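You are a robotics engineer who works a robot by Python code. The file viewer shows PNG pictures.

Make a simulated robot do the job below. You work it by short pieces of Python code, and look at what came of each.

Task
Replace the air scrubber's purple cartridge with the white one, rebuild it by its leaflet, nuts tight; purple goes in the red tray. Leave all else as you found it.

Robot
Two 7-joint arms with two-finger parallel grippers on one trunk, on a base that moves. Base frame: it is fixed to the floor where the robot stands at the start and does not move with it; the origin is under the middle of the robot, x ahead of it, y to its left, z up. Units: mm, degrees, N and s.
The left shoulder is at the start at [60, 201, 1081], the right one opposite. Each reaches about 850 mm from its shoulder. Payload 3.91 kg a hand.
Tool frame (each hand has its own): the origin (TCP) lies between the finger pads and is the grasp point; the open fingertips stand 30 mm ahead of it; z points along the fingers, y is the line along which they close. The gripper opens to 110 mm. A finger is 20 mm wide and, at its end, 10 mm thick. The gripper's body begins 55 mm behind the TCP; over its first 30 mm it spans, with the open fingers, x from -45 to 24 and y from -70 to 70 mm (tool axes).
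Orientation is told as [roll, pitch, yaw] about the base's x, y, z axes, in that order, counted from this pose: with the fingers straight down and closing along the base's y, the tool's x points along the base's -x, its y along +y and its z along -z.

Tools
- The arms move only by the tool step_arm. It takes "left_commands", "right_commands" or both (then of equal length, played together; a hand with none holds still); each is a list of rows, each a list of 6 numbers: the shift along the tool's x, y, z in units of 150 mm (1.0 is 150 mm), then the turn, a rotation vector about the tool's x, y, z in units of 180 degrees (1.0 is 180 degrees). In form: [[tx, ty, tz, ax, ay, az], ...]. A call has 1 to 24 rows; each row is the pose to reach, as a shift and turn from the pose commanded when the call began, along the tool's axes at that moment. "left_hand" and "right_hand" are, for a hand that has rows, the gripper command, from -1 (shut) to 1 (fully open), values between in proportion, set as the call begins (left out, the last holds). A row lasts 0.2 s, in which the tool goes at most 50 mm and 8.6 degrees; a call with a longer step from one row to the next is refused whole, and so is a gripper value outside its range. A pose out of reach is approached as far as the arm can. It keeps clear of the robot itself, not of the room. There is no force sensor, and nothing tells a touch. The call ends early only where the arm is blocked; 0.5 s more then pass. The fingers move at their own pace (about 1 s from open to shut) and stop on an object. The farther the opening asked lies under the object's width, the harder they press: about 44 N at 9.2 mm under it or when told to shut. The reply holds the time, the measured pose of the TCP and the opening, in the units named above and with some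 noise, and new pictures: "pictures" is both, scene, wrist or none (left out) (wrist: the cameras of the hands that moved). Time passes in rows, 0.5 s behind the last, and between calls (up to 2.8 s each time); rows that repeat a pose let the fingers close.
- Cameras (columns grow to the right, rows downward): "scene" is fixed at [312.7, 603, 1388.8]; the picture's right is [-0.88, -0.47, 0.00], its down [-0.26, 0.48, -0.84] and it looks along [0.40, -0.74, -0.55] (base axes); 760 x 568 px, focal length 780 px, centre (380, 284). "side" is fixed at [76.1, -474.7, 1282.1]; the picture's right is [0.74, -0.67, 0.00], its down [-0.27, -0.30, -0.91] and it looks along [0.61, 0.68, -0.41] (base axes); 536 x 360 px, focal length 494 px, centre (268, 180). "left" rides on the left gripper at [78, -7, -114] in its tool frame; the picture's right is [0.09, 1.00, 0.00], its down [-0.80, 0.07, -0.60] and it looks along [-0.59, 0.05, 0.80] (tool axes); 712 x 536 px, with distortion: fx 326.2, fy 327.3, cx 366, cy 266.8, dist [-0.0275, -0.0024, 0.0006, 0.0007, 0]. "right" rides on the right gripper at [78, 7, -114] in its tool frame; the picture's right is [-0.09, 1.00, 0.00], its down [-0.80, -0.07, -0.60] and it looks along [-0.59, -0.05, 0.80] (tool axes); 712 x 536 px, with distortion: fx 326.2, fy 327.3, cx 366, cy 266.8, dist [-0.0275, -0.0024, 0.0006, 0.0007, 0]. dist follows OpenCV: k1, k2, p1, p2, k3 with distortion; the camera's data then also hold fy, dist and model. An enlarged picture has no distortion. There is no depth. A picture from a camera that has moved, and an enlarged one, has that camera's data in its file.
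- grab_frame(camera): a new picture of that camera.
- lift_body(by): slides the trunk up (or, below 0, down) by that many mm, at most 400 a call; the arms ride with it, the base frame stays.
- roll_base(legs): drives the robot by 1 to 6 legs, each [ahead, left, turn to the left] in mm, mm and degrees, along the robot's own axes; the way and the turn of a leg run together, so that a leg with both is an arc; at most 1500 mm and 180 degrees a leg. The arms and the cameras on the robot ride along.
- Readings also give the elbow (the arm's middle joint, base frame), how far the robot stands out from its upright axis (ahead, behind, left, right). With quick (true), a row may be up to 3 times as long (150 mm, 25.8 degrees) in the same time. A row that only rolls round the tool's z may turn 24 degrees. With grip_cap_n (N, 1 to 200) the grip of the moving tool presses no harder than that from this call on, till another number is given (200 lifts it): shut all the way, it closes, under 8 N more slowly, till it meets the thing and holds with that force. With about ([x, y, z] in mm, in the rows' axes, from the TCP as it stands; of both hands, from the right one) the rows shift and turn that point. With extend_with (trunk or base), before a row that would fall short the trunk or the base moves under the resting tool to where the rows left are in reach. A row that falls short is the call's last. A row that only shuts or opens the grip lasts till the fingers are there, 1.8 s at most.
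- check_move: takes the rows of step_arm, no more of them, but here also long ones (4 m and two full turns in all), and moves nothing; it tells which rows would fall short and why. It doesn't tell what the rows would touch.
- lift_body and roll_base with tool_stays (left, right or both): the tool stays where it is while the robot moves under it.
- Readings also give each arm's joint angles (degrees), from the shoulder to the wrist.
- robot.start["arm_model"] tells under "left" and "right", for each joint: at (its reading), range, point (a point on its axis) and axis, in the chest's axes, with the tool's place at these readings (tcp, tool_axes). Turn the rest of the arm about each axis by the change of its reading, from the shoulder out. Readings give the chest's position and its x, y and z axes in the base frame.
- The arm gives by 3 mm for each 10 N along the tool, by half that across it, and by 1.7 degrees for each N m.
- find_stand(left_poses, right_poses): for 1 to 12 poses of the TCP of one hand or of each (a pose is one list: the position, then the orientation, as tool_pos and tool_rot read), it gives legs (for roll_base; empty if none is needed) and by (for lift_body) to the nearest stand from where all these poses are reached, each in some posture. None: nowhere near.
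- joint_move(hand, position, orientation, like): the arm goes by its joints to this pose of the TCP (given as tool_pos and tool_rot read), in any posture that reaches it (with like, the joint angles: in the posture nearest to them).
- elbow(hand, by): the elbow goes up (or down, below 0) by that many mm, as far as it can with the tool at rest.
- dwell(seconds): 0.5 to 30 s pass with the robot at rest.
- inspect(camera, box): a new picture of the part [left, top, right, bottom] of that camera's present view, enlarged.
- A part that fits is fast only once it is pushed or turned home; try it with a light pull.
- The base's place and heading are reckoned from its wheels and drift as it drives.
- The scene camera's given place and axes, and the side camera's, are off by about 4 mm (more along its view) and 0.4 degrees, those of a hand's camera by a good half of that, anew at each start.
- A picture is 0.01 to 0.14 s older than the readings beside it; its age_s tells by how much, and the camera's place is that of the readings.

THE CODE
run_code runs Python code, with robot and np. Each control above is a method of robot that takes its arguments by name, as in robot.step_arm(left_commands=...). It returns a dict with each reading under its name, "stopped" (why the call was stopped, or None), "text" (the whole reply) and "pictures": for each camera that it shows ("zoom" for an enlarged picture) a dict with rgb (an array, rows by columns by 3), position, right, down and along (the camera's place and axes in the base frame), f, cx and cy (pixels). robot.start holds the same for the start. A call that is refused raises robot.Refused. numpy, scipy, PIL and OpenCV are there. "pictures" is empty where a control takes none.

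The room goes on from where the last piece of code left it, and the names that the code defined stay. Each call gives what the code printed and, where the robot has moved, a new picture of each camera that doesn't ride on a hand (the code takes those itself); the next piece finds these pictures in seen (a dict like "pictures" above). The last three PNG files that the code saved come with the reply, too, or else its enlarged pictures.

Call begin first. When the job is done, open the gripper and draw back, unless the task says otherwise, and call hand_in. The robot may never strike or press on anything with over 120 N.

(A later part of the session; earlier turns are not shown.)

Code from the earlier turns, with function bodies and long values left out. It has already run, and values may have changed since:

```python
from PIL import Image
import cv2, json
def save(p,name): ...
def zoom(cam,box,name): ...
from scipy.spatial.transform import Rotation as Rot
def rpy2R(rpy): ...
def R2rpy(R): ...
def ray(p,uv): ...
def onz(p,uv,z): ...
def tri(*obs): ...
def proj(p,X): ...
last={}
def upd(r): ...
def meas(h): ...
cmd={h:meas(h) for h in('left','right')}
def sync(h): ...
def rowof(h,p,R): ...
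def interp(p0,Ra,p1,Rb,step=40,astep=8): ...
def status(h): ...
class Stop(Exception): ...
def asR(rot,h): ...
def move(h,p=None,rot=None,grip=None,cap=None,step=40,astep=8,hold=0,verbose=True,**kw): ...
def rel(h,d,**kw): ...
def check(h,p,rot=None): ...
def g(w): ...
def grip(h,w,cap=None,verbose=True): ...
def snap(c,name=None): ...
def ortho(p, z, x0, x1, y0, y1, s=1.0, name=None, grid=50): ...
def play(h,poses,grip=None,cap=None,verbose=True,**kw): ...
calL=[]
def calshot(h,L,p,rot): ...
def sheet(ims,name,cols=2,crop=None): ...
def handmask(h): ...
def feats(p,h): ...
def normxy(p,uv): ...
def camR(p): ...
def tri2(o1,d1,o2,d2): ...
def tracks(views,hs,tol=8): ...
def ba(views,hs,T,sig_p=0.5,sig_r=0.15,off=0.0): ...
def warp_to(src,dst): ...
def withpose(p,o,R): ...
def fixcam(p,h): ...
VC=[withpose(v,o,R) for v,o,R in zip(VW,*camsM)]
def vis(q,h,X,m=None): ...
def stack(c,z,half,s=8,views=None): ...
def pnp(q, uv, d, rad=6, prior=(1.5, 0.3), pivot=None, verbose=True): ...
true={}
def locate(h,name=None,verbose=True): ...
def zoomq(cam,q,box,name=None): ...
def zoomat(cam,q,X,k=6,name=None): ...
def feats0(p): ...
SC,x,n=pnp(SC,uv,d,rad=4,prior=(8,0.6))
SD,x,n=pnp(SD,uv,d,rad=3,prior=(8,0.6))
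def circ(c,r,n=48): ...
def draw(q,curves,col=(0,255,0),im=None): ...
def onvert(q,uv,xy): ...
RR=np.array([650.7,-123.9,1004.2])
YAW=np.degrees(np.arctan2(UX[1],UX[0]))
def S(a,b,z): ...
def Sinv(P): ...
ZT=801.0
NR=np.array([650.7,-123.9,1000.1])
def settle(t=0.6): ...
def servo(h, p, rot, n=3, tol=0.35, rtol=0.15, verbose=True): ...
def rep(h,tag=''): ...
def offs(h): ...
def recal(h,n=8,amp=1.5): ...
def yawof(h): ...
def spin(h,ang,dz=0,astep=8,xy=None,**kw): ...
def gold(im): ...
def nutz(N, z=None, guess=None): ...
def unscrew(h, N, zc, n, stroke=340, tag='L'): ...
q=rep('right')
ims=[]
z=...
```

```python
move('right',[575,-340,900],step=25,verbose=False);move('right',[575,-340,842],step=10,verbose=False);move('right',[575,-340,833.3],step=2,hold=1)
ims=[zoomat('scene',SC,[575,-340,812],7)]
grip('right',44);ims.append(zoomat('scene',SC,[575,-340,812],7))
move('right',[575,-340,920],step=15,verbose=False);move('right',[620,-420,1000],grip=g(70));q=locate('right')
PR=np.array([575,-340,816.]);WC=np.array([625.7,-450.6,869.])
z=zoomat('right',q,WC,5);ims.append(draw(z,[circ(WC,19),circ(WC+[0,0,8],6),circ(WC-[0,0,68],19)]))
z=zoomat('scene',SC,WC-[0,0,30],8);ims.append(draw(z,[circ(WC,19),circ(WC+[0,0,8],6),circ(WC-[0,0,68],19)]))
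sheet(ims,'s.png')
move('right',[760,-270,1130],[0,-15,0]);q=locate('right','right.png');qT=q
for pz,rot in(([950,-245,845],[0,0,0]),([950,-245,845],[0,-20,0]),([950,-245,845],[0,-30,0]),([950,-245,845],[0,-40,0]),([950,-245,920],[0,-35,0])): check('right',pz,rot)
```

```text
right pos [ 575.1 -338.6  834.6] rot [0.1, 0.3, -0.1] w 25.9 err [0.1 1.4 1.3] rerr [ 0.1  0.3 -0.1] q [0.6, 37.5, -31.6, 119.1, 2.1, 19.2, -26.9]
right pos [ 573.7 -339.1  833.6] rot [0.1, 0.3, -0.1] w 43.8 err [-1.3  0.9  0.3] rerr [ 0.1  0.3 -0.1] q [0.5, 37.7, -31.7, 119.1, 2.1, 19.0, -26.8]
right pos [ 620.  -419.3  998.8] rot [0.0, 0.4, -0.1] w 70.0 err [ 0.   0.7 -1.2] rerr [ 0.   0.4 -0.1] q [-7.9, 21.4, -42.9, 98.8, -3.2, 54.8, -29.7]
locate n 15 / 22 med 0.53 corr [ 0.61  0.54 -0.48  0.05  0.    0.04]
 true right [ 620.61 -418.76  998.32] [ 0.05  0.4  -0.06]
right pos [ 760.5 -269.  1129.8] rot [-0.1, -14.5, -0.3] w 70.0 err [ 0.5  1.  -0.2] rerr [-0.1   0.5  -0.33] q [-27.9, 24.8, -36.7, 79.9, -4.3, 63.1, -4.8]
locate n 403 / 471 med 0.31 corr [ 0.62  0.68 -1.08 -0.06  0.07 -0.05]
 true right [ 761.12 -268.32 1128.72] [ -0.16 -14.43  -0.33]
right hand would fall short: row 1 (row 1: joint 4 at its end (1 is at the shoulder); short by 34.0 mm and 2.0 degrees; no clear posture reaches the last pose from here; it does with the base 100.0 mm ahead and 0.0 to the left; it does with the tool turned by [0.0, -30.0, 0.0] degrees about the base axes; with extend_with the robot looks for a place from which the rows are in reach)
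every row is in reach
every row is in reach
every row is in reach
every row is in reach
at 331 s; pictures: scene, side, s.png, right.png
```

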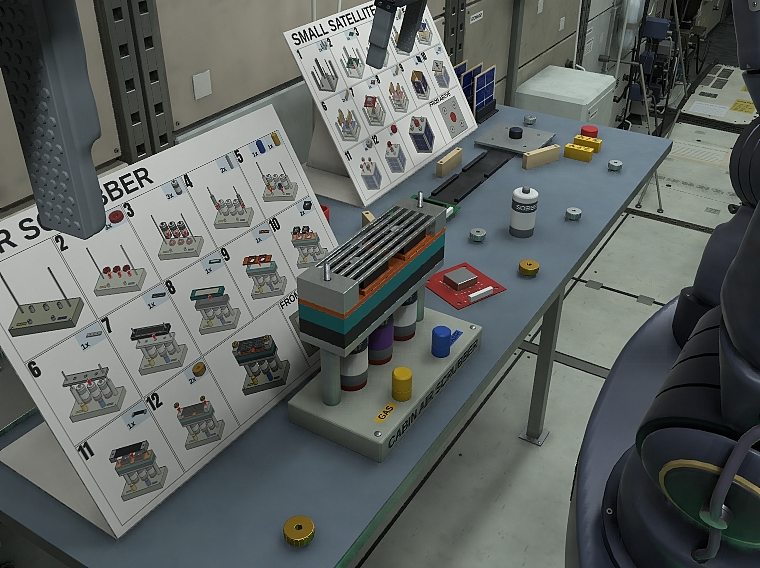

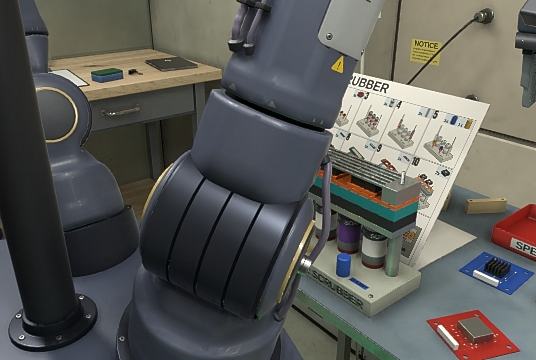

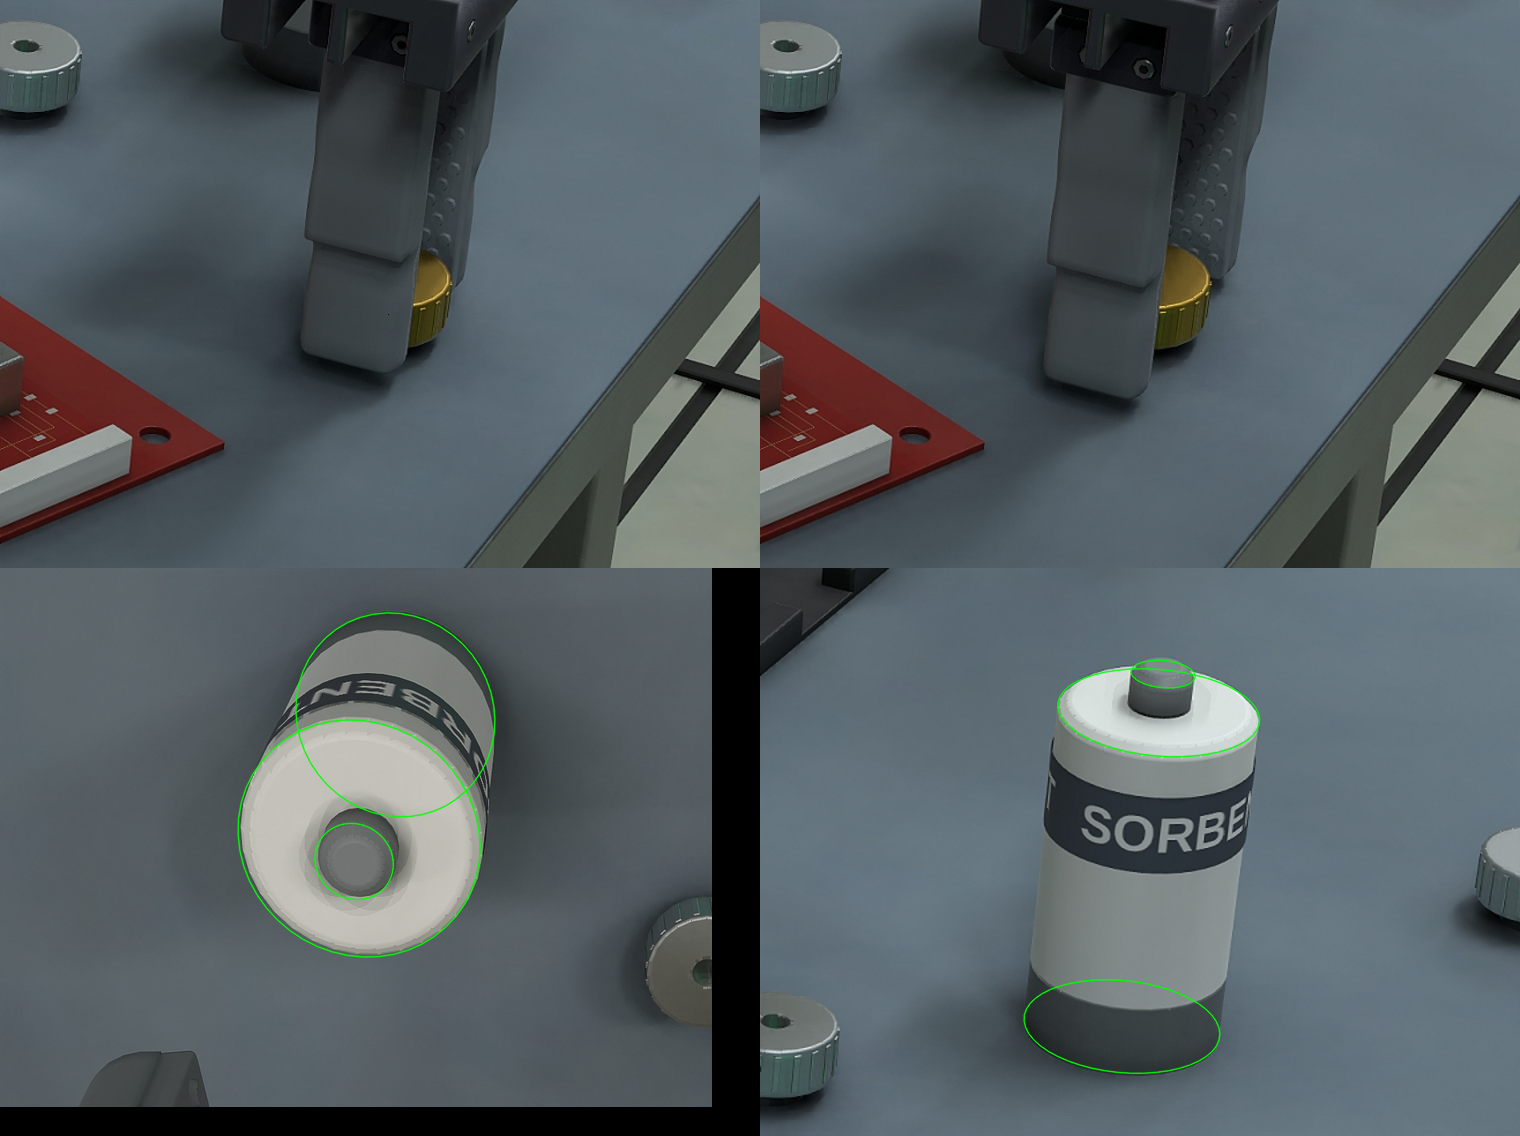

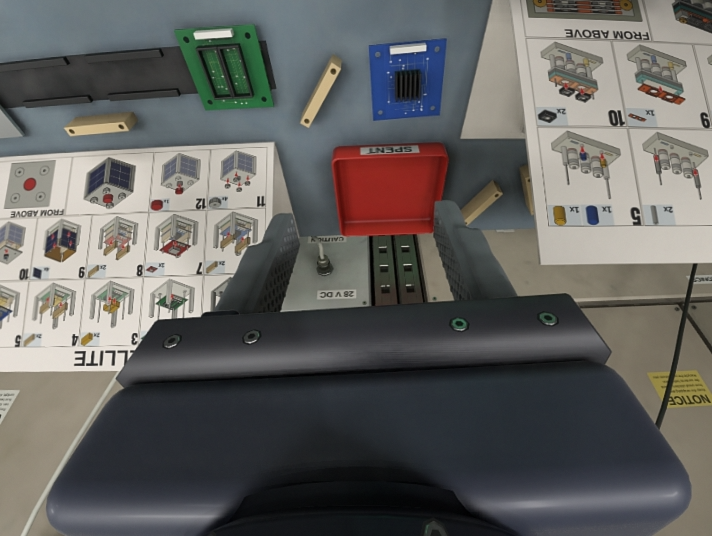

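```python
move('right',[600,-400,1100],[0,0,0],verbose=False)
move('left',[540,350,1220],verbose=False);move('left',[640,100,1130],[0,0,-45],grip=g(76),verbose=False)
YS=YAW-90
move('left',S(0,0,1065),[0,0,YS]);recal('left',10)
move('left',S(0,0,1020),step=10,verbose=False);rep('left')
move('left',S(0,0,960),step=8,verbose=False);rep('left')
move('left',S(0,0,940.5),step=4,hold=1);q=rep('left');print(q['n']);save(q,'left.png')
z=zoomat('scene',SC,S(-30,0,945),4,'z1.png')
```

```text
left pos [ 656.2  -31.5 1062.7] rot [-0.3, 0.0, -94.0] w 75.9 err [-0.15  0.5  -2.3 ] rerr [ 0.02  0.3  -0.48] q [-33.2, 38.8, 5.5, 84.3, -20.2, 71.2, -47.2]
recal left 10 mean [-0.54  0.17  0.55  0.05  0.29 -0.37] sd [0.79 0.8  1.1  0.06 0.07 0.04]
 cmd [ 656.35  -32.   1020.  ] true-cmd [ 1.51 -1.82  0.06] [-0.36 -0.35  0.07] true-meas [ 0.76 -1.62  1.46] [-32.3, 41.6, 4.7, 88.6, -21.7, 63.4, -45.4] [218.3, -2.2, 1083.7]
 cmd [656.35 -32.   960.  ] true-cmd [ 1.01 -0.43 -1.02] [-0.31 -0.25  0.13] true-meas [0.56 0.47 0.18] [-31.1, 46.7, 3.4, 92.3, -23.8, 54.6, -43.8] [218.3, -2.2, 1083.7]
left pos [656.8 -31.8 939.4] rot [0.3, -0.3, -93.4] w 75.9 err [ 0.45  0.2  -1.1 ] rerr [-0.32 -0.28  0.12] q [-30.6, 48.8, 2.8, 93.1, -24.6, 51.6, -43.3]
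 cmd [656.35 -32.   940.5 ] true-cmd [1.36 0.19 0.13] [-0.47 -0.25  0.13] true-meas [ 0.91 -0.01  1.23] [-30.6, 48.8, 2.8, 93.1, -24.6, 51.6, -43.3] [218.3, -2.2, 1083.7]
38
at 349 s; pictures: scene, side, left.png, z1.png
```

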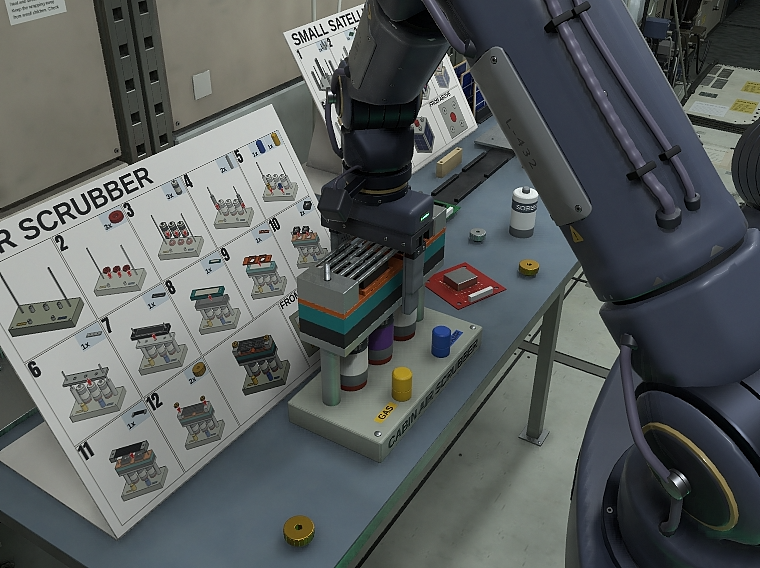

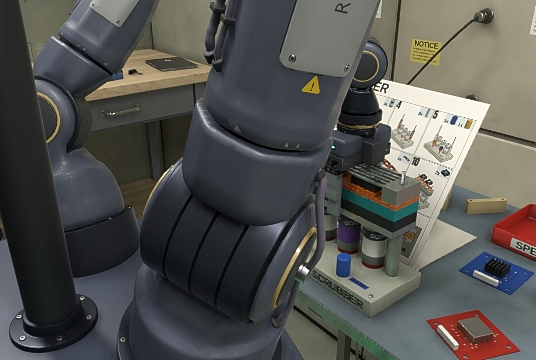

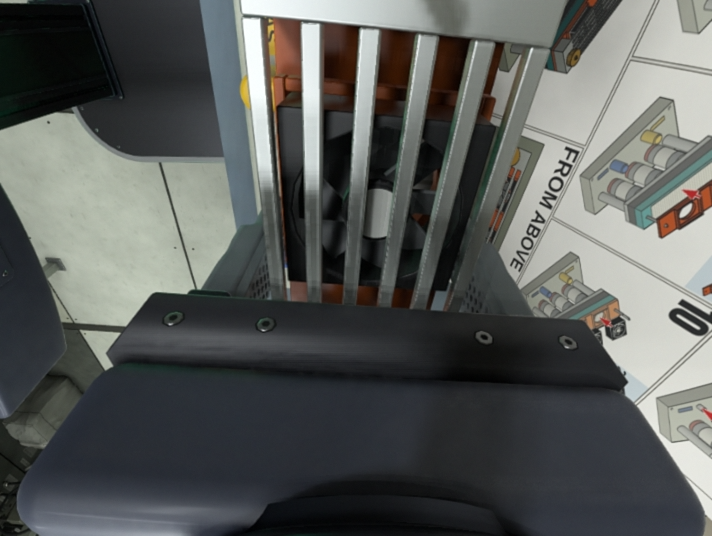

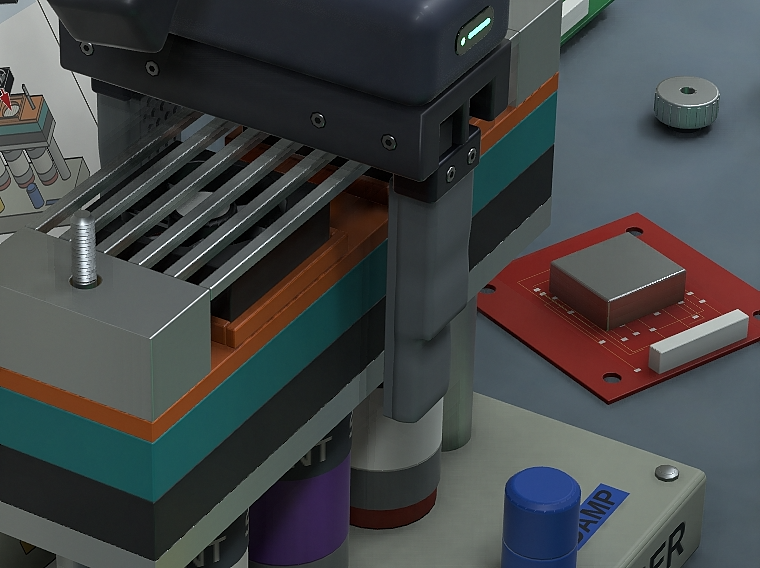

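```python
def bias(h,dp=(0,0,0),dr=(0,0,0)):
    cmd[h]=(cmd[h][0]+np.array(dp,float),Rot.from_rotvec(np.radians(dr)).as_matrix()@cmd[h][1])
bias('left',(0.6,-0.3,0),(-0.33,-0.22,0.08))
move('left',S(0,0,938.5),[0,0,YS],hold=1);rep('left')
grip('left',0,cap=200);settle();q0=rep('left');G0=true['left']
ims=[zoomat('scene',SC,S(-10,50,935),4)]
move('left',S(0,0,947),step=2,hold=1);q=rep('left')
ims.append(zoomat('scene',SC,S(-10,50,935),4));ims.append(zoomat('side',SD,S(-10,-50,925),3));ims.append(q)
sheet(ims,'s.png')
```

```text
left pos [655.3 -33.3 938.5] rot [0.0, 0.2, -93.3] w 75.9 err [-1.05 -1.3   0.  ] rerr [ 0.2  -0.01  0.22] q [-30.8, 49.1, 2.7, 92.8, -24.6, 52.0, -43.2]
 cmd [656.35 -32.   938.5 ] true-cmd [-1.62 -1.25  0.34] [-0.02 -0.02  0.2 ] true-meas [-0.57  0.05  0.34] [-30.8, 49.1, 2.7, 92.8, -24.6, 52.0, -43.2] [218.3, -2.2, 1083.7]
left pos [655.9 -31.9 937.7] rot [-0.2, 0.1, -93.5] w 55.8 err [-0.45  0.1  -0.8 ] rerr [0.11 0.19 0.02] q [-30.5, 49.1, 2.8, 92.8, -24.4, 52.1, -43.5]
 cmd [656.35 -32.   938.5 ] true-cmd [-0.78  0.67 -1.08] [0.05 0.3  0.06] true-meas [-0.33  0.57 -0.28] [-30.5, 49.1, 2.8, 92.8, -24.4, 52.1, -43.5] [218.3, -2.2, 1083.7]
left pos [654.5 -32.5 946.9] rot [-0.3, 0.1, -93.5] w 55.8 err [-1.85 -0.5  -0.1 ] rerr [0.12 0.29 0.02] q [-30.7, 48.1, 3.2, 92.7, -24.1, 53.3, -43.6]
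 cmd [656.35 -32.   947.  ] true-cmd [-0.2  -0.98 -0.18] [-0.08  0.36 -0.03] true-meas [ 1.65 -0.48 -0.08] [-30.7, 48.1, 3.2, 92.7, -24.1, 53.3, -43.6] [218.5, -2.2, 1083.7]
at 353 s; pictures: scene, side, s.png
```

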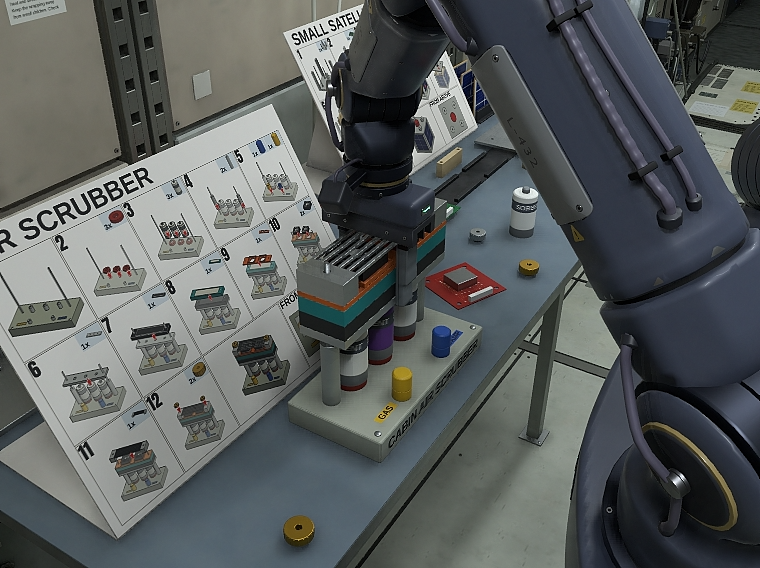

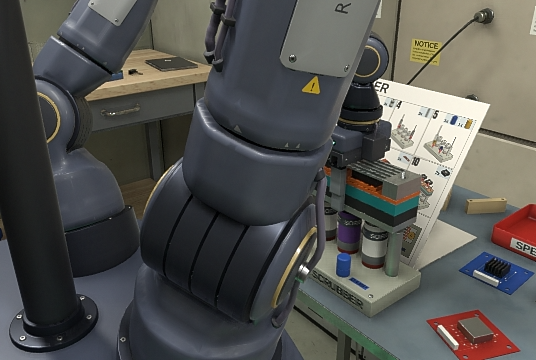

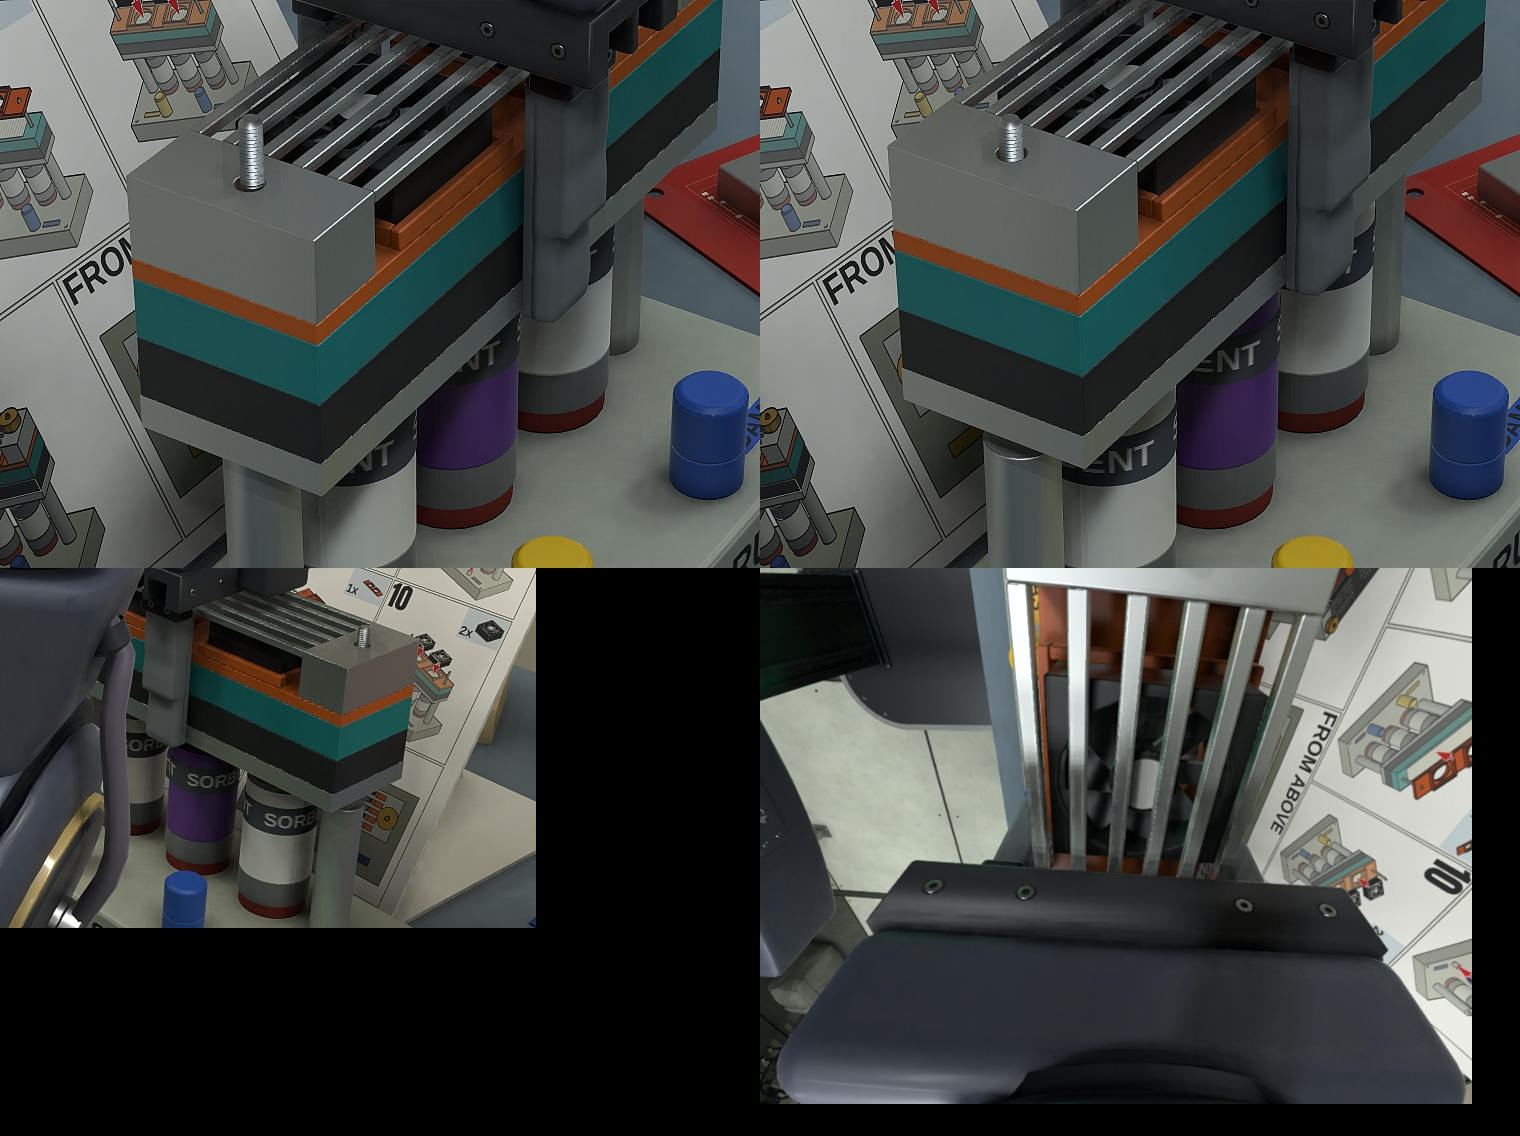

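```python
LIFT=[]
for zz in(960,975,990,1005,1018,1026,1030):
    move('left',S(0,0,zz),step=3,hold=1,verbose=False);q=locate('left',verbose=False);tp,tR=true['left'];LIFT.append((tp,tR))
    print(zz,q['n'],Sinv(tp),np.degrees(Rot.from_matrix(tR@cmd['left'][1].T).as_rotvec()),last['left_width'])
    assert abs(tp[2]-zz)<6
ims=[zoomat('scene',SC,S(-10,60,1020),4),zoomat('side',SD,S(-10,-60,1020),3)]
move('left',S(0,0,1048),step=3,hold=1);q=rep('left');qhold=q
ims+=[zoomat('scene',SC,S(-10,60,1020),4),zoomat('side',SD,S(-10,-60,1020),3)]
sheet(ims,'s.png')
```

```text
960 46 [  1.58  -0.27 959.4 ] [0.05 0.19 0.02] 55.8
975 60 [ -0.28  -1.1  972.94] [0.1  0.26 0.03] 55.8
990 55 [  1.26   1.06 986.97] [0.14 0.37 0.15] 55.8
1005 87 [   0.53   -0.72 1004.13] [0.2  0.27 0.13] 55.8
1018 106 [   1.85    0.37 1017.27] [0.18 0.21 0.19] 55.8
1026 142 [   0.11   -0.55 1026.42] [0.15 0.37 0.12] 55.8
1030 136 [  -1.05   -0.85 1029.  ] [0.15 0.25 0.15] 55.8
left pos [ 657.   -32.5 1047.8] rot [-0.3, 0.1, -93.5] w 55.8 err [ 0.65 -0.5  -0.2 ] rerr [0.12 0.29 0.02] q [-32.6, 39.7, 5.9, 85.9, -21.0, 68.8, -45.9]
 cmd [ 656.35  -32.   1048.  ] true-cmd [ 1.79 -1.01 -1.44] [0.23 0.27 0.09] true-meas [ 1.14 -0.51 -1.24] [-32.6, 39.7, 5.9, 85.9, -21.0, 68.8, -45.9] [218.5, -2.1, 1083.6]
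at 364 s; pictures: scene, side, s.png
```

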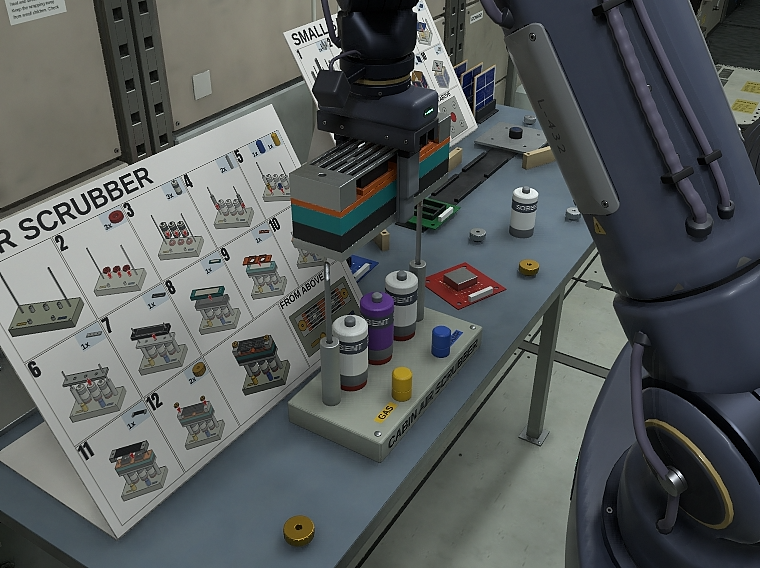

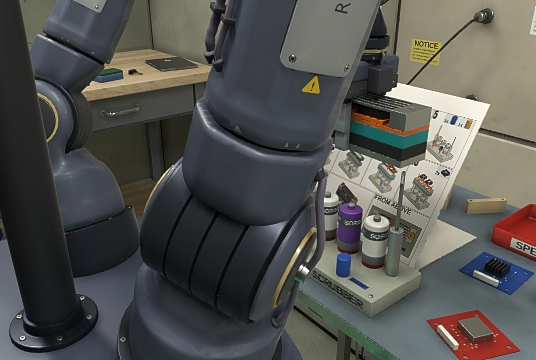

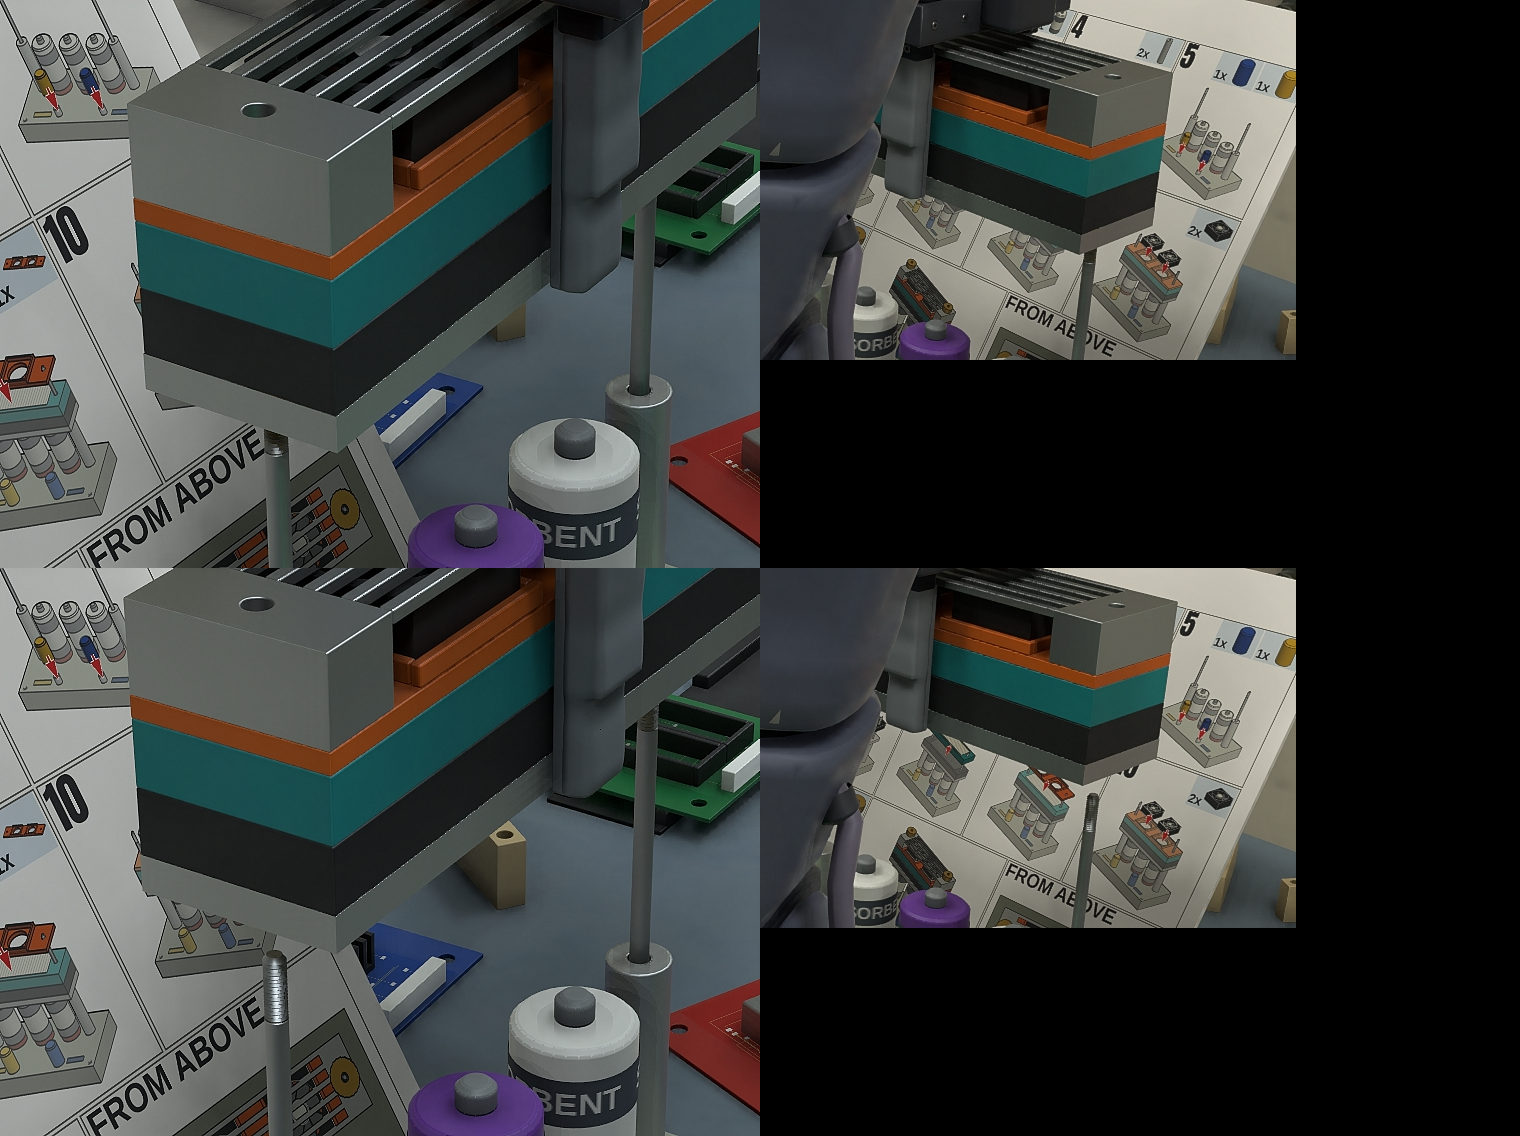

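```python
move('left',S(0,0,1065),step=6,verbose=False)
move('left',[678,224,1065],step=12,verbose=False)
move('left',[678,224,900],step=12,verbose=False)
move('left',[678,224,845],step=8,hold=1);q=snap('left')
def shift(a,b,box):
    f=lambda p:cv2.cvtColor(p['rgb'],cv2.COLOR_RGB2GRAY)[box[1]:box[3],box[0]:box[2]].astype(np.float32)
    cc,W=cv2.findTransformECC(f(a),f(b),np.eye(2,3,dtype=np.float32),cv2.MOTION_EUCLIDEAN);return cc,W
print(shift(qhold,q,(290,0,480,280)))
move('right',[640,-150,1080],[0,0,30],grip=g(54),verbose=False)
move('right',S(0,0,1060),[0,0,60]);qa=locate('right')
za=zoomat('right',qa,S(0,0,905),3,'z1.png');zb=zoomat('scene',SC,S(0,0,875),5,'z2.png');save(qa,'right.png')
```

```text
left pos [677.9 223.6 847.5] rot [-0.2, 0.1, -93.5] w 55.8 err [-0.1 -0.4  2.5] rerr [0.11 0.19 0.02] q [-0.6, 44.3, -6.6, 103.7, -28.6, 34.1, -73.6]
(0.9669944171206704, array([[ 1.  , -0.  ,  0.28],
       [ 0.  ,  1.  , -0.45]], dtype=float32))
right pos [ 657.7  -32.4 1059.8] rot [0.1, 0.4, 59.9] w 53.8 err [ 1.35 -0.4  -0.2 ] rerr [-0.3   0.29 -0.1 ] q [-43.1, 33.0, -18.2, 92.0, -8.9, 66.1, -28.7]
locate n 328 / 389 med 0.26 corr [-0.17  0.68  0.    0.02  0.04 -0.05]
 true right [ 657.53  -31.72 1059.8 ] [ 0.15  0.4  59.85]
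at 378 s; pictures: scene, side, z1.png, z2.png, right.png
```

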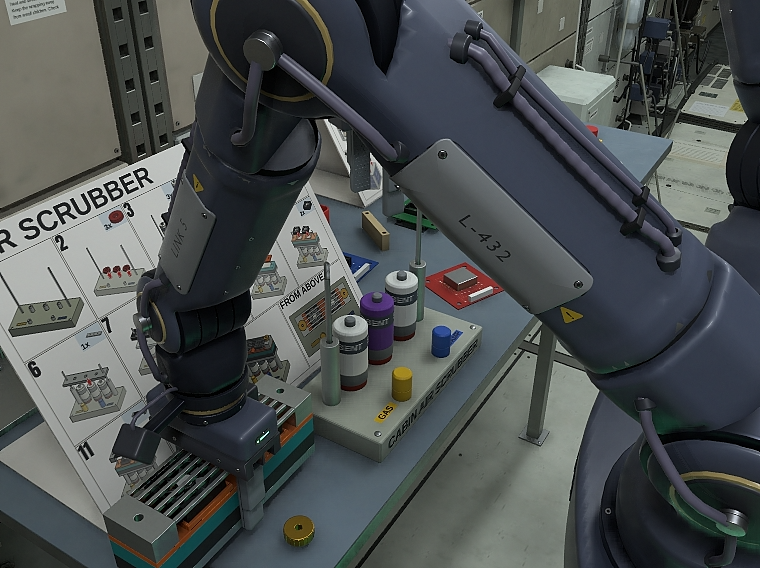

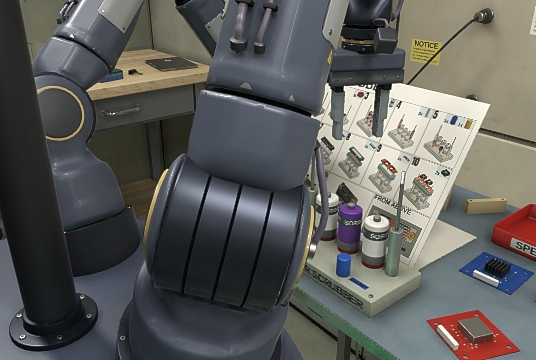

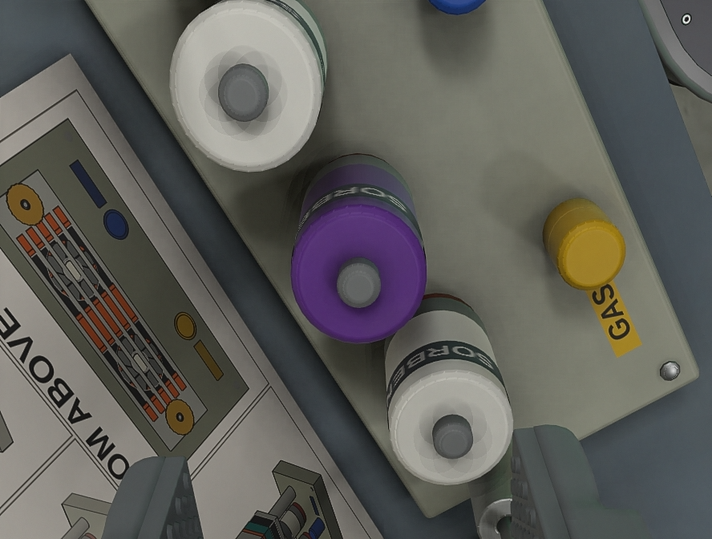

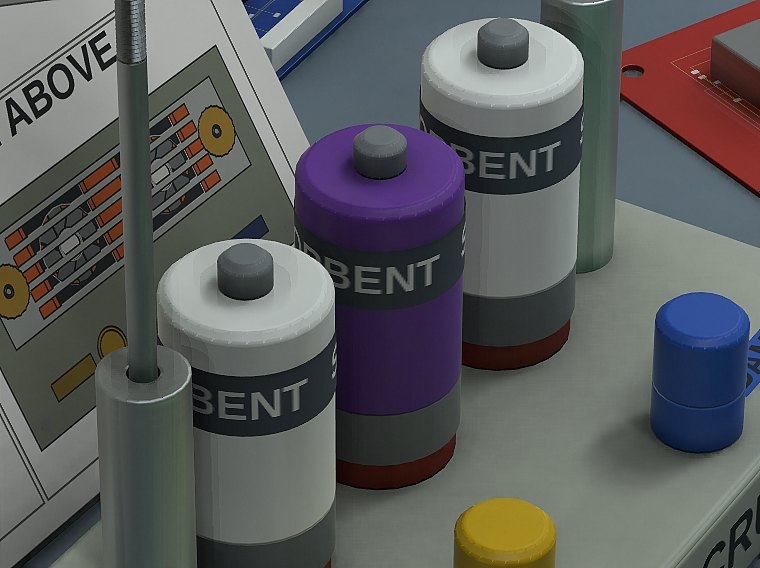

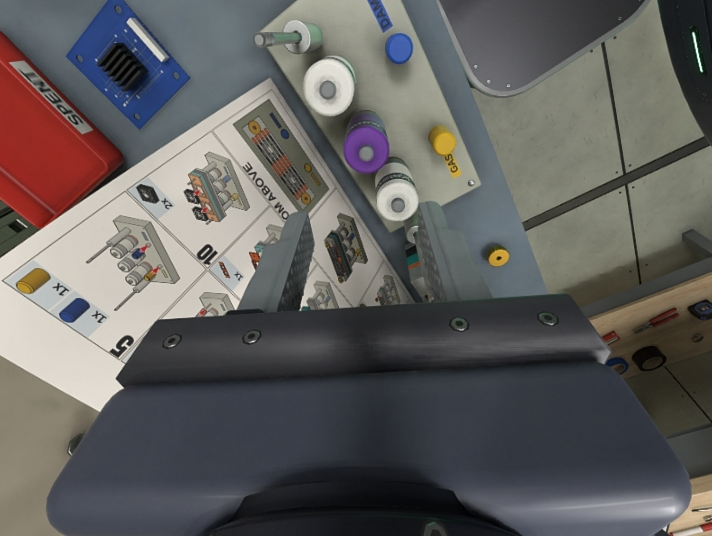

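```python
for n,a,b in(('P',(359,286),(380,137)),('L',(453,437),(245,256)),('R',(243,93),(503,29))):
    X,e=tri((za,a),(zb,b));print(n,X,Sinv(X),e)
for pz,rot in(([938,-250,865],[0,-12,0]),([938,-250,930],[0,-12,0]),([945,-250,865],[0,-15,0]),([930,-250,950],[0,-15,0]),([800,-260,1060],[0,-15,0])): check('right',pz,rot)
v=VC[len(calL)+2]
ortho(qT,803,850,1120,-420,-100,2.5,'o1.png');ortho(qT,836,850,1120,-420,-100,2.5,'o2.png');
```

```text
P [656.2  -31.88 915.97] [ -0.16   0.11 915.97] [0.2, 0.2]
L [659.53  21.17 915.06] [ -0.09  53.26 915.06] [0.7, 0.7]
R [652.76 -85.81 915.9 ] [ -0.28 -53.93 915.9 ] [0.3, 0.3]
every row is in reach
every row is in reach
every row is in reach
every row is in reach
every row is in reach
at 378 s; pictures: scene, side, o1.png, o2.png
```

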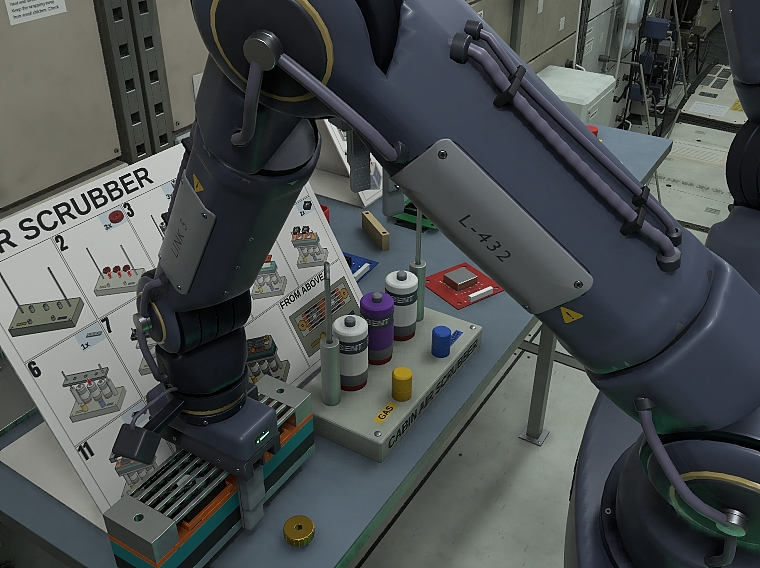

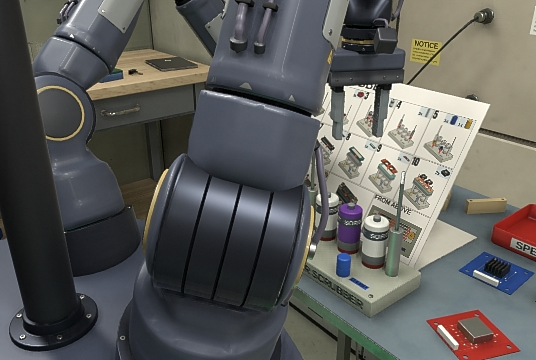

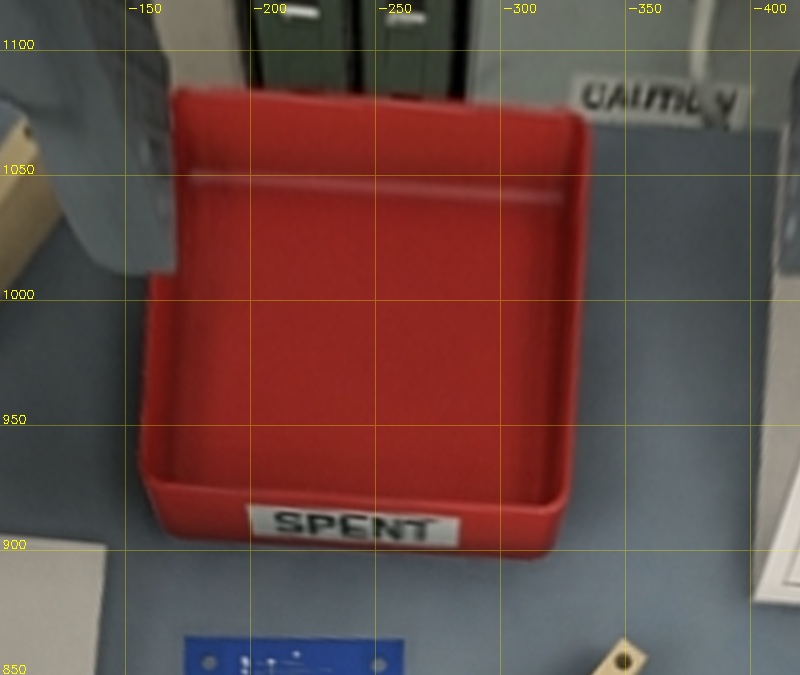

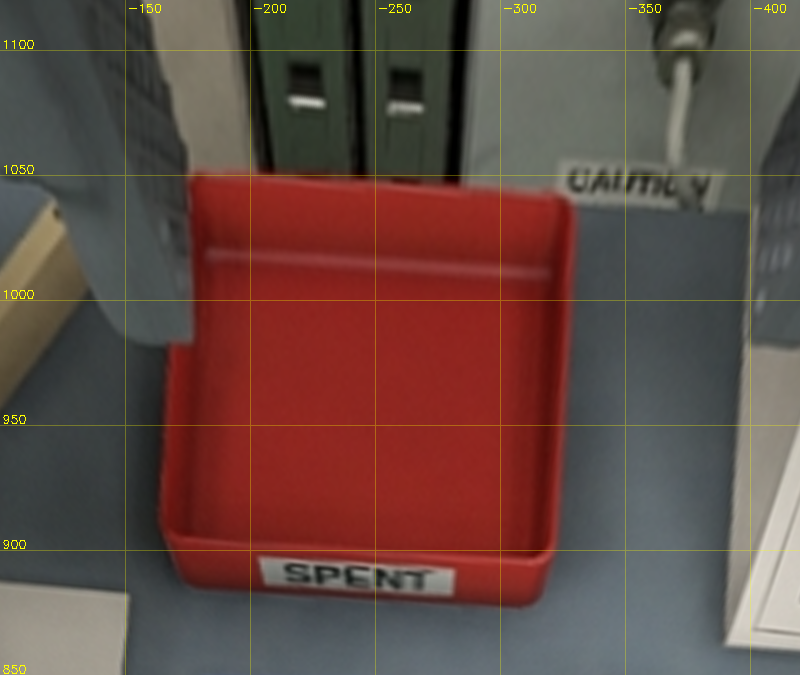

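```python
bias('right',(0,0,0),(0,0.2,-0.1))
CP=S(-0.15,0.05,0)
move('right',CP+[0,0,1050],[0,-12,58],verbose=False);rep('right')
move('right',CP+[0,0,960],step=12,verbose=False);q=rep('right')
ims=[q,zoomat('side',SD,S(0,-40,980),2.2)]
move('right',CP+[0,0,896],step=6,hold=1);q=rep('right');ims+=[q,zoomat('side',SD,S(0,-40,950),2.2)]
sheet(ims,'s.png')
```

```text
cmd [ 656.2   -31.94 1050.  ] true-cmd [ 0.95 -2.54  1.04] [-0.29 -0.04  0.12] true-meas [ 0.05 -0.58 -0.56] [-40.0, 27.2, -16.8, 101.2, -5.4, 50.9, -30.8] [218.5, -0.4, 1084.3]
 cmd [656.2  -31.94 960.  ] true-cmd [0.51 0.67 0.99] [-0.4   0.03  0.04] true-meas [-0.69  0.22 -0.01] [-35.0, 36.3, -15.4, 107.2, -4.6, 35.2, -32.8] [218.6, -0.4, 1084.3]
right pos [656.2 -30.4 897.5] rot [-0.2, -11.7, 58.2] w 53.8 err [-0.    1.54  1.5 ] rerr [-0.36 -0.01  0.16] q [-31.3, 44.6, -14.0, 108.9, -4.4, 24.9, -33.8]
 cmd [656.2  -31.94 896.  ] true-cmd [-0.28  1.67  1.46] [-0.39 -0.04  0.13] true-meas [-0.28  0.13 -0.04] [-31.3, 44.6, -14.0, 108.9, -4.4, 24.9, -33.8] [218.7, -0.3, 1084.3]
at 385 s; pictures: scene, side, s.png
```

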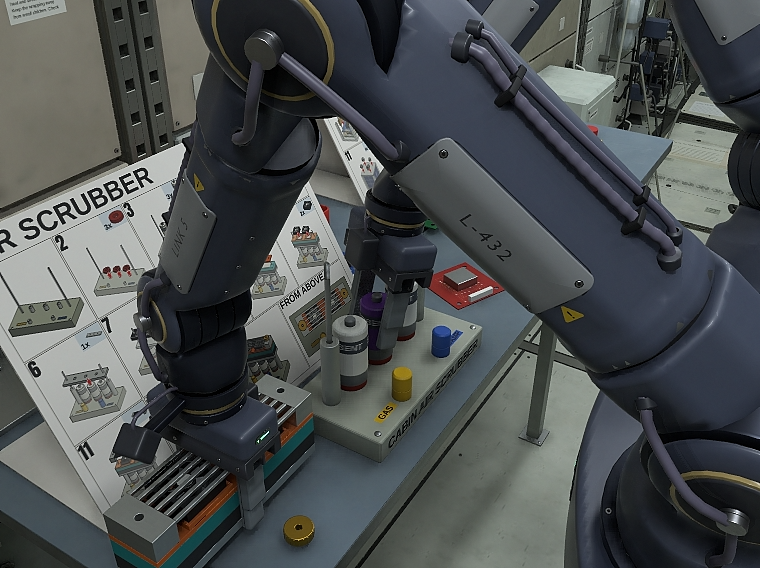

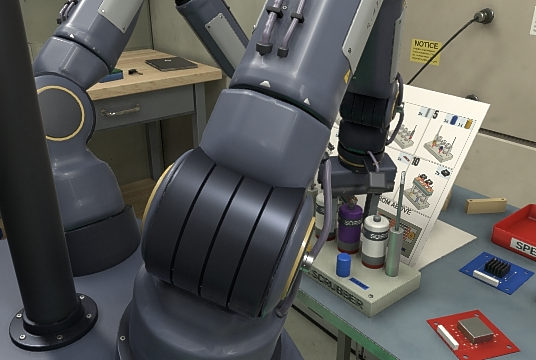

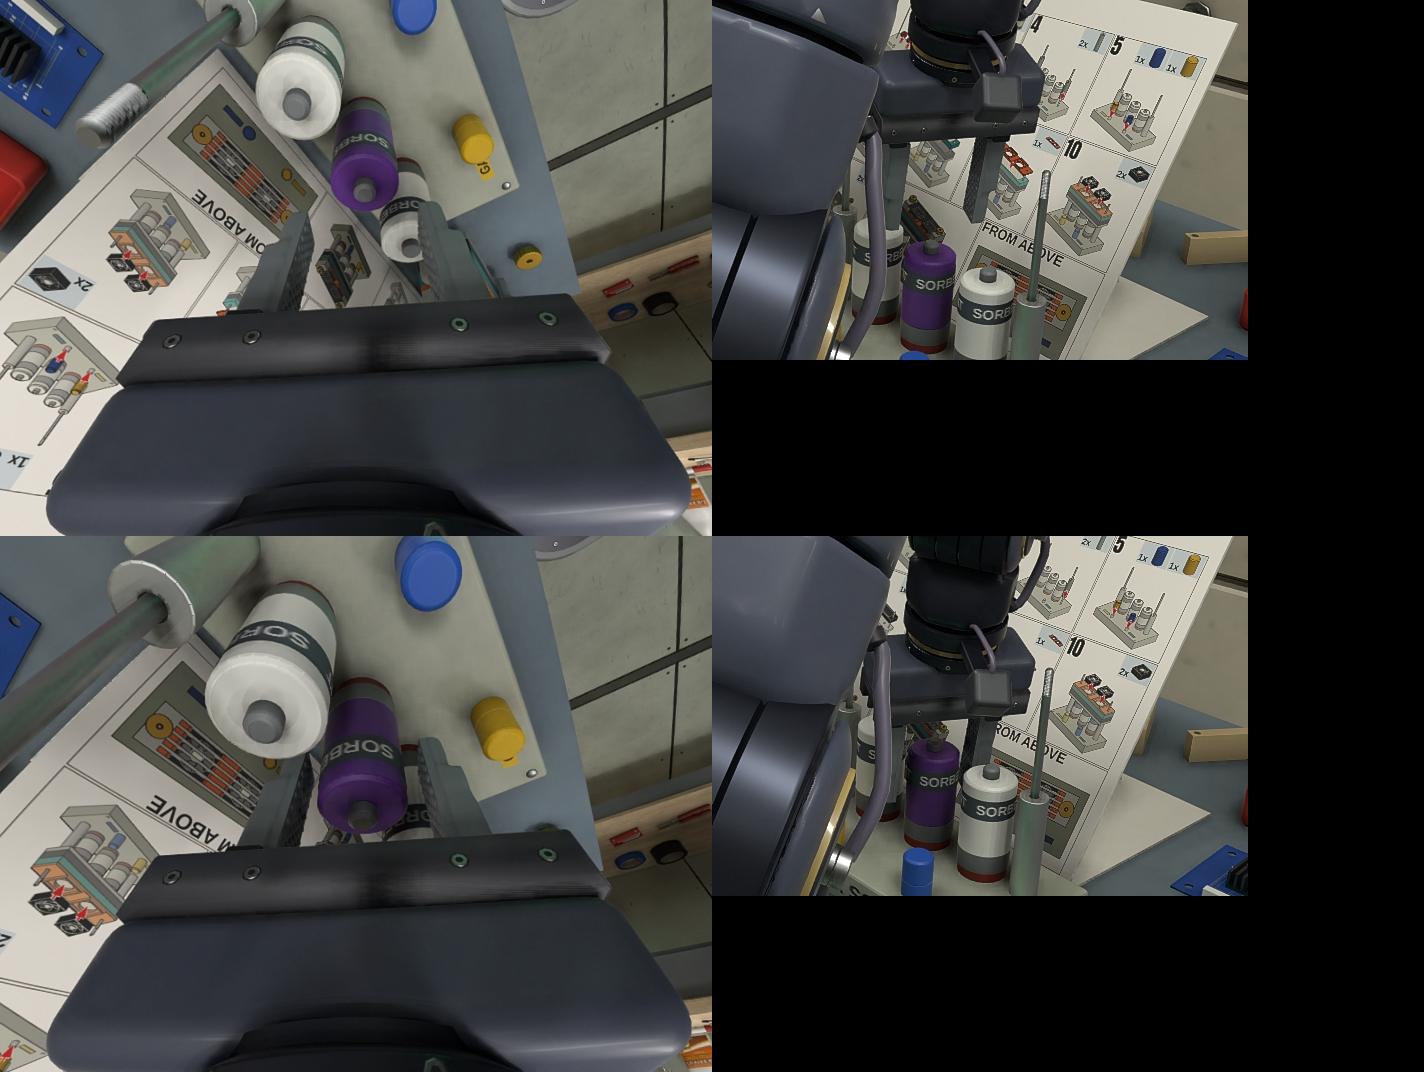

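```python
bias('right',(0.2,0,0.8),(-0.3,0,0.08))
move('right',CP+[0,0,896],[0,-12,58],hold=1,verbose=False)
grip('right',0,cap=200);q=rep('right');GP=true['right']
ims=[zoomat('scene',SC,S(0,0,855),8)]
for zz in(902,910,925):
    move('right',CP+[0,0,zz],step=2,hold=1,verbose=False);q=rep('right');ims.append(zoomat('scene',SC,S(0,0,855),8))
    if abs(true['right'][0][2]-zz)>4: break
sheet(ims,'s.png')
```

```text
right pos [657.3 -28.3 896.1] rot [0.3, -12.0, 58.1] w 36.6 err [1.1  3.64 0.1 ] rerr [0.16 0.25 0.16] q [-30.6, 44.8, -13.6, 108.6, -4.2, 25.1, -34.1]
 cmd [656.2  -31.94 896.  ] true-cmd [ 2.03  3.9  -0.82] [0.16 0.28 0.2 ] true-meas [ 0.93  0.26 -0.92] [-30.6, 44.8, -13.6, 108.6, -4.2, 25.1, -34.1] [218.7, -0.3, 1084.3]
 cmd [656.2  -31.94 902.  ] true-cmd [-0.37  0.94 -0.5 ] [0.18 0.26 0.14] true-meas [-0.07  0.   -0.8 ] [-31.8, 44.0, -14.8, 108.6, -2.4, 26.0, -35.6] [218.8, -0.3, 1083.8]
 cmd [656.2  -31.94 910.  ] true-cmd [ 1.04  2.09 -1.23] [0.2  0.31 0.25] true-meas [ 1.34  0.95 -1.63] [-32.3, 42.8, -15.0, 108.7, -2.6, 27.1, -35.4] [218.7, -0.3, 1083.8]
 cmd [656.2  -31.94 925.  ] true-cmd [ 1.45 -0.62 -0.69] [-0.    0.19  0.13] true-meas [ 0.55 -0.36 -0.49] [-33.2, 40.8, -15.3, 108.3, -2.9, 29.6, -34.9] [218.7, -0.3, 1083.8]
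at 391 s; pictures: scene, side, s.png
```

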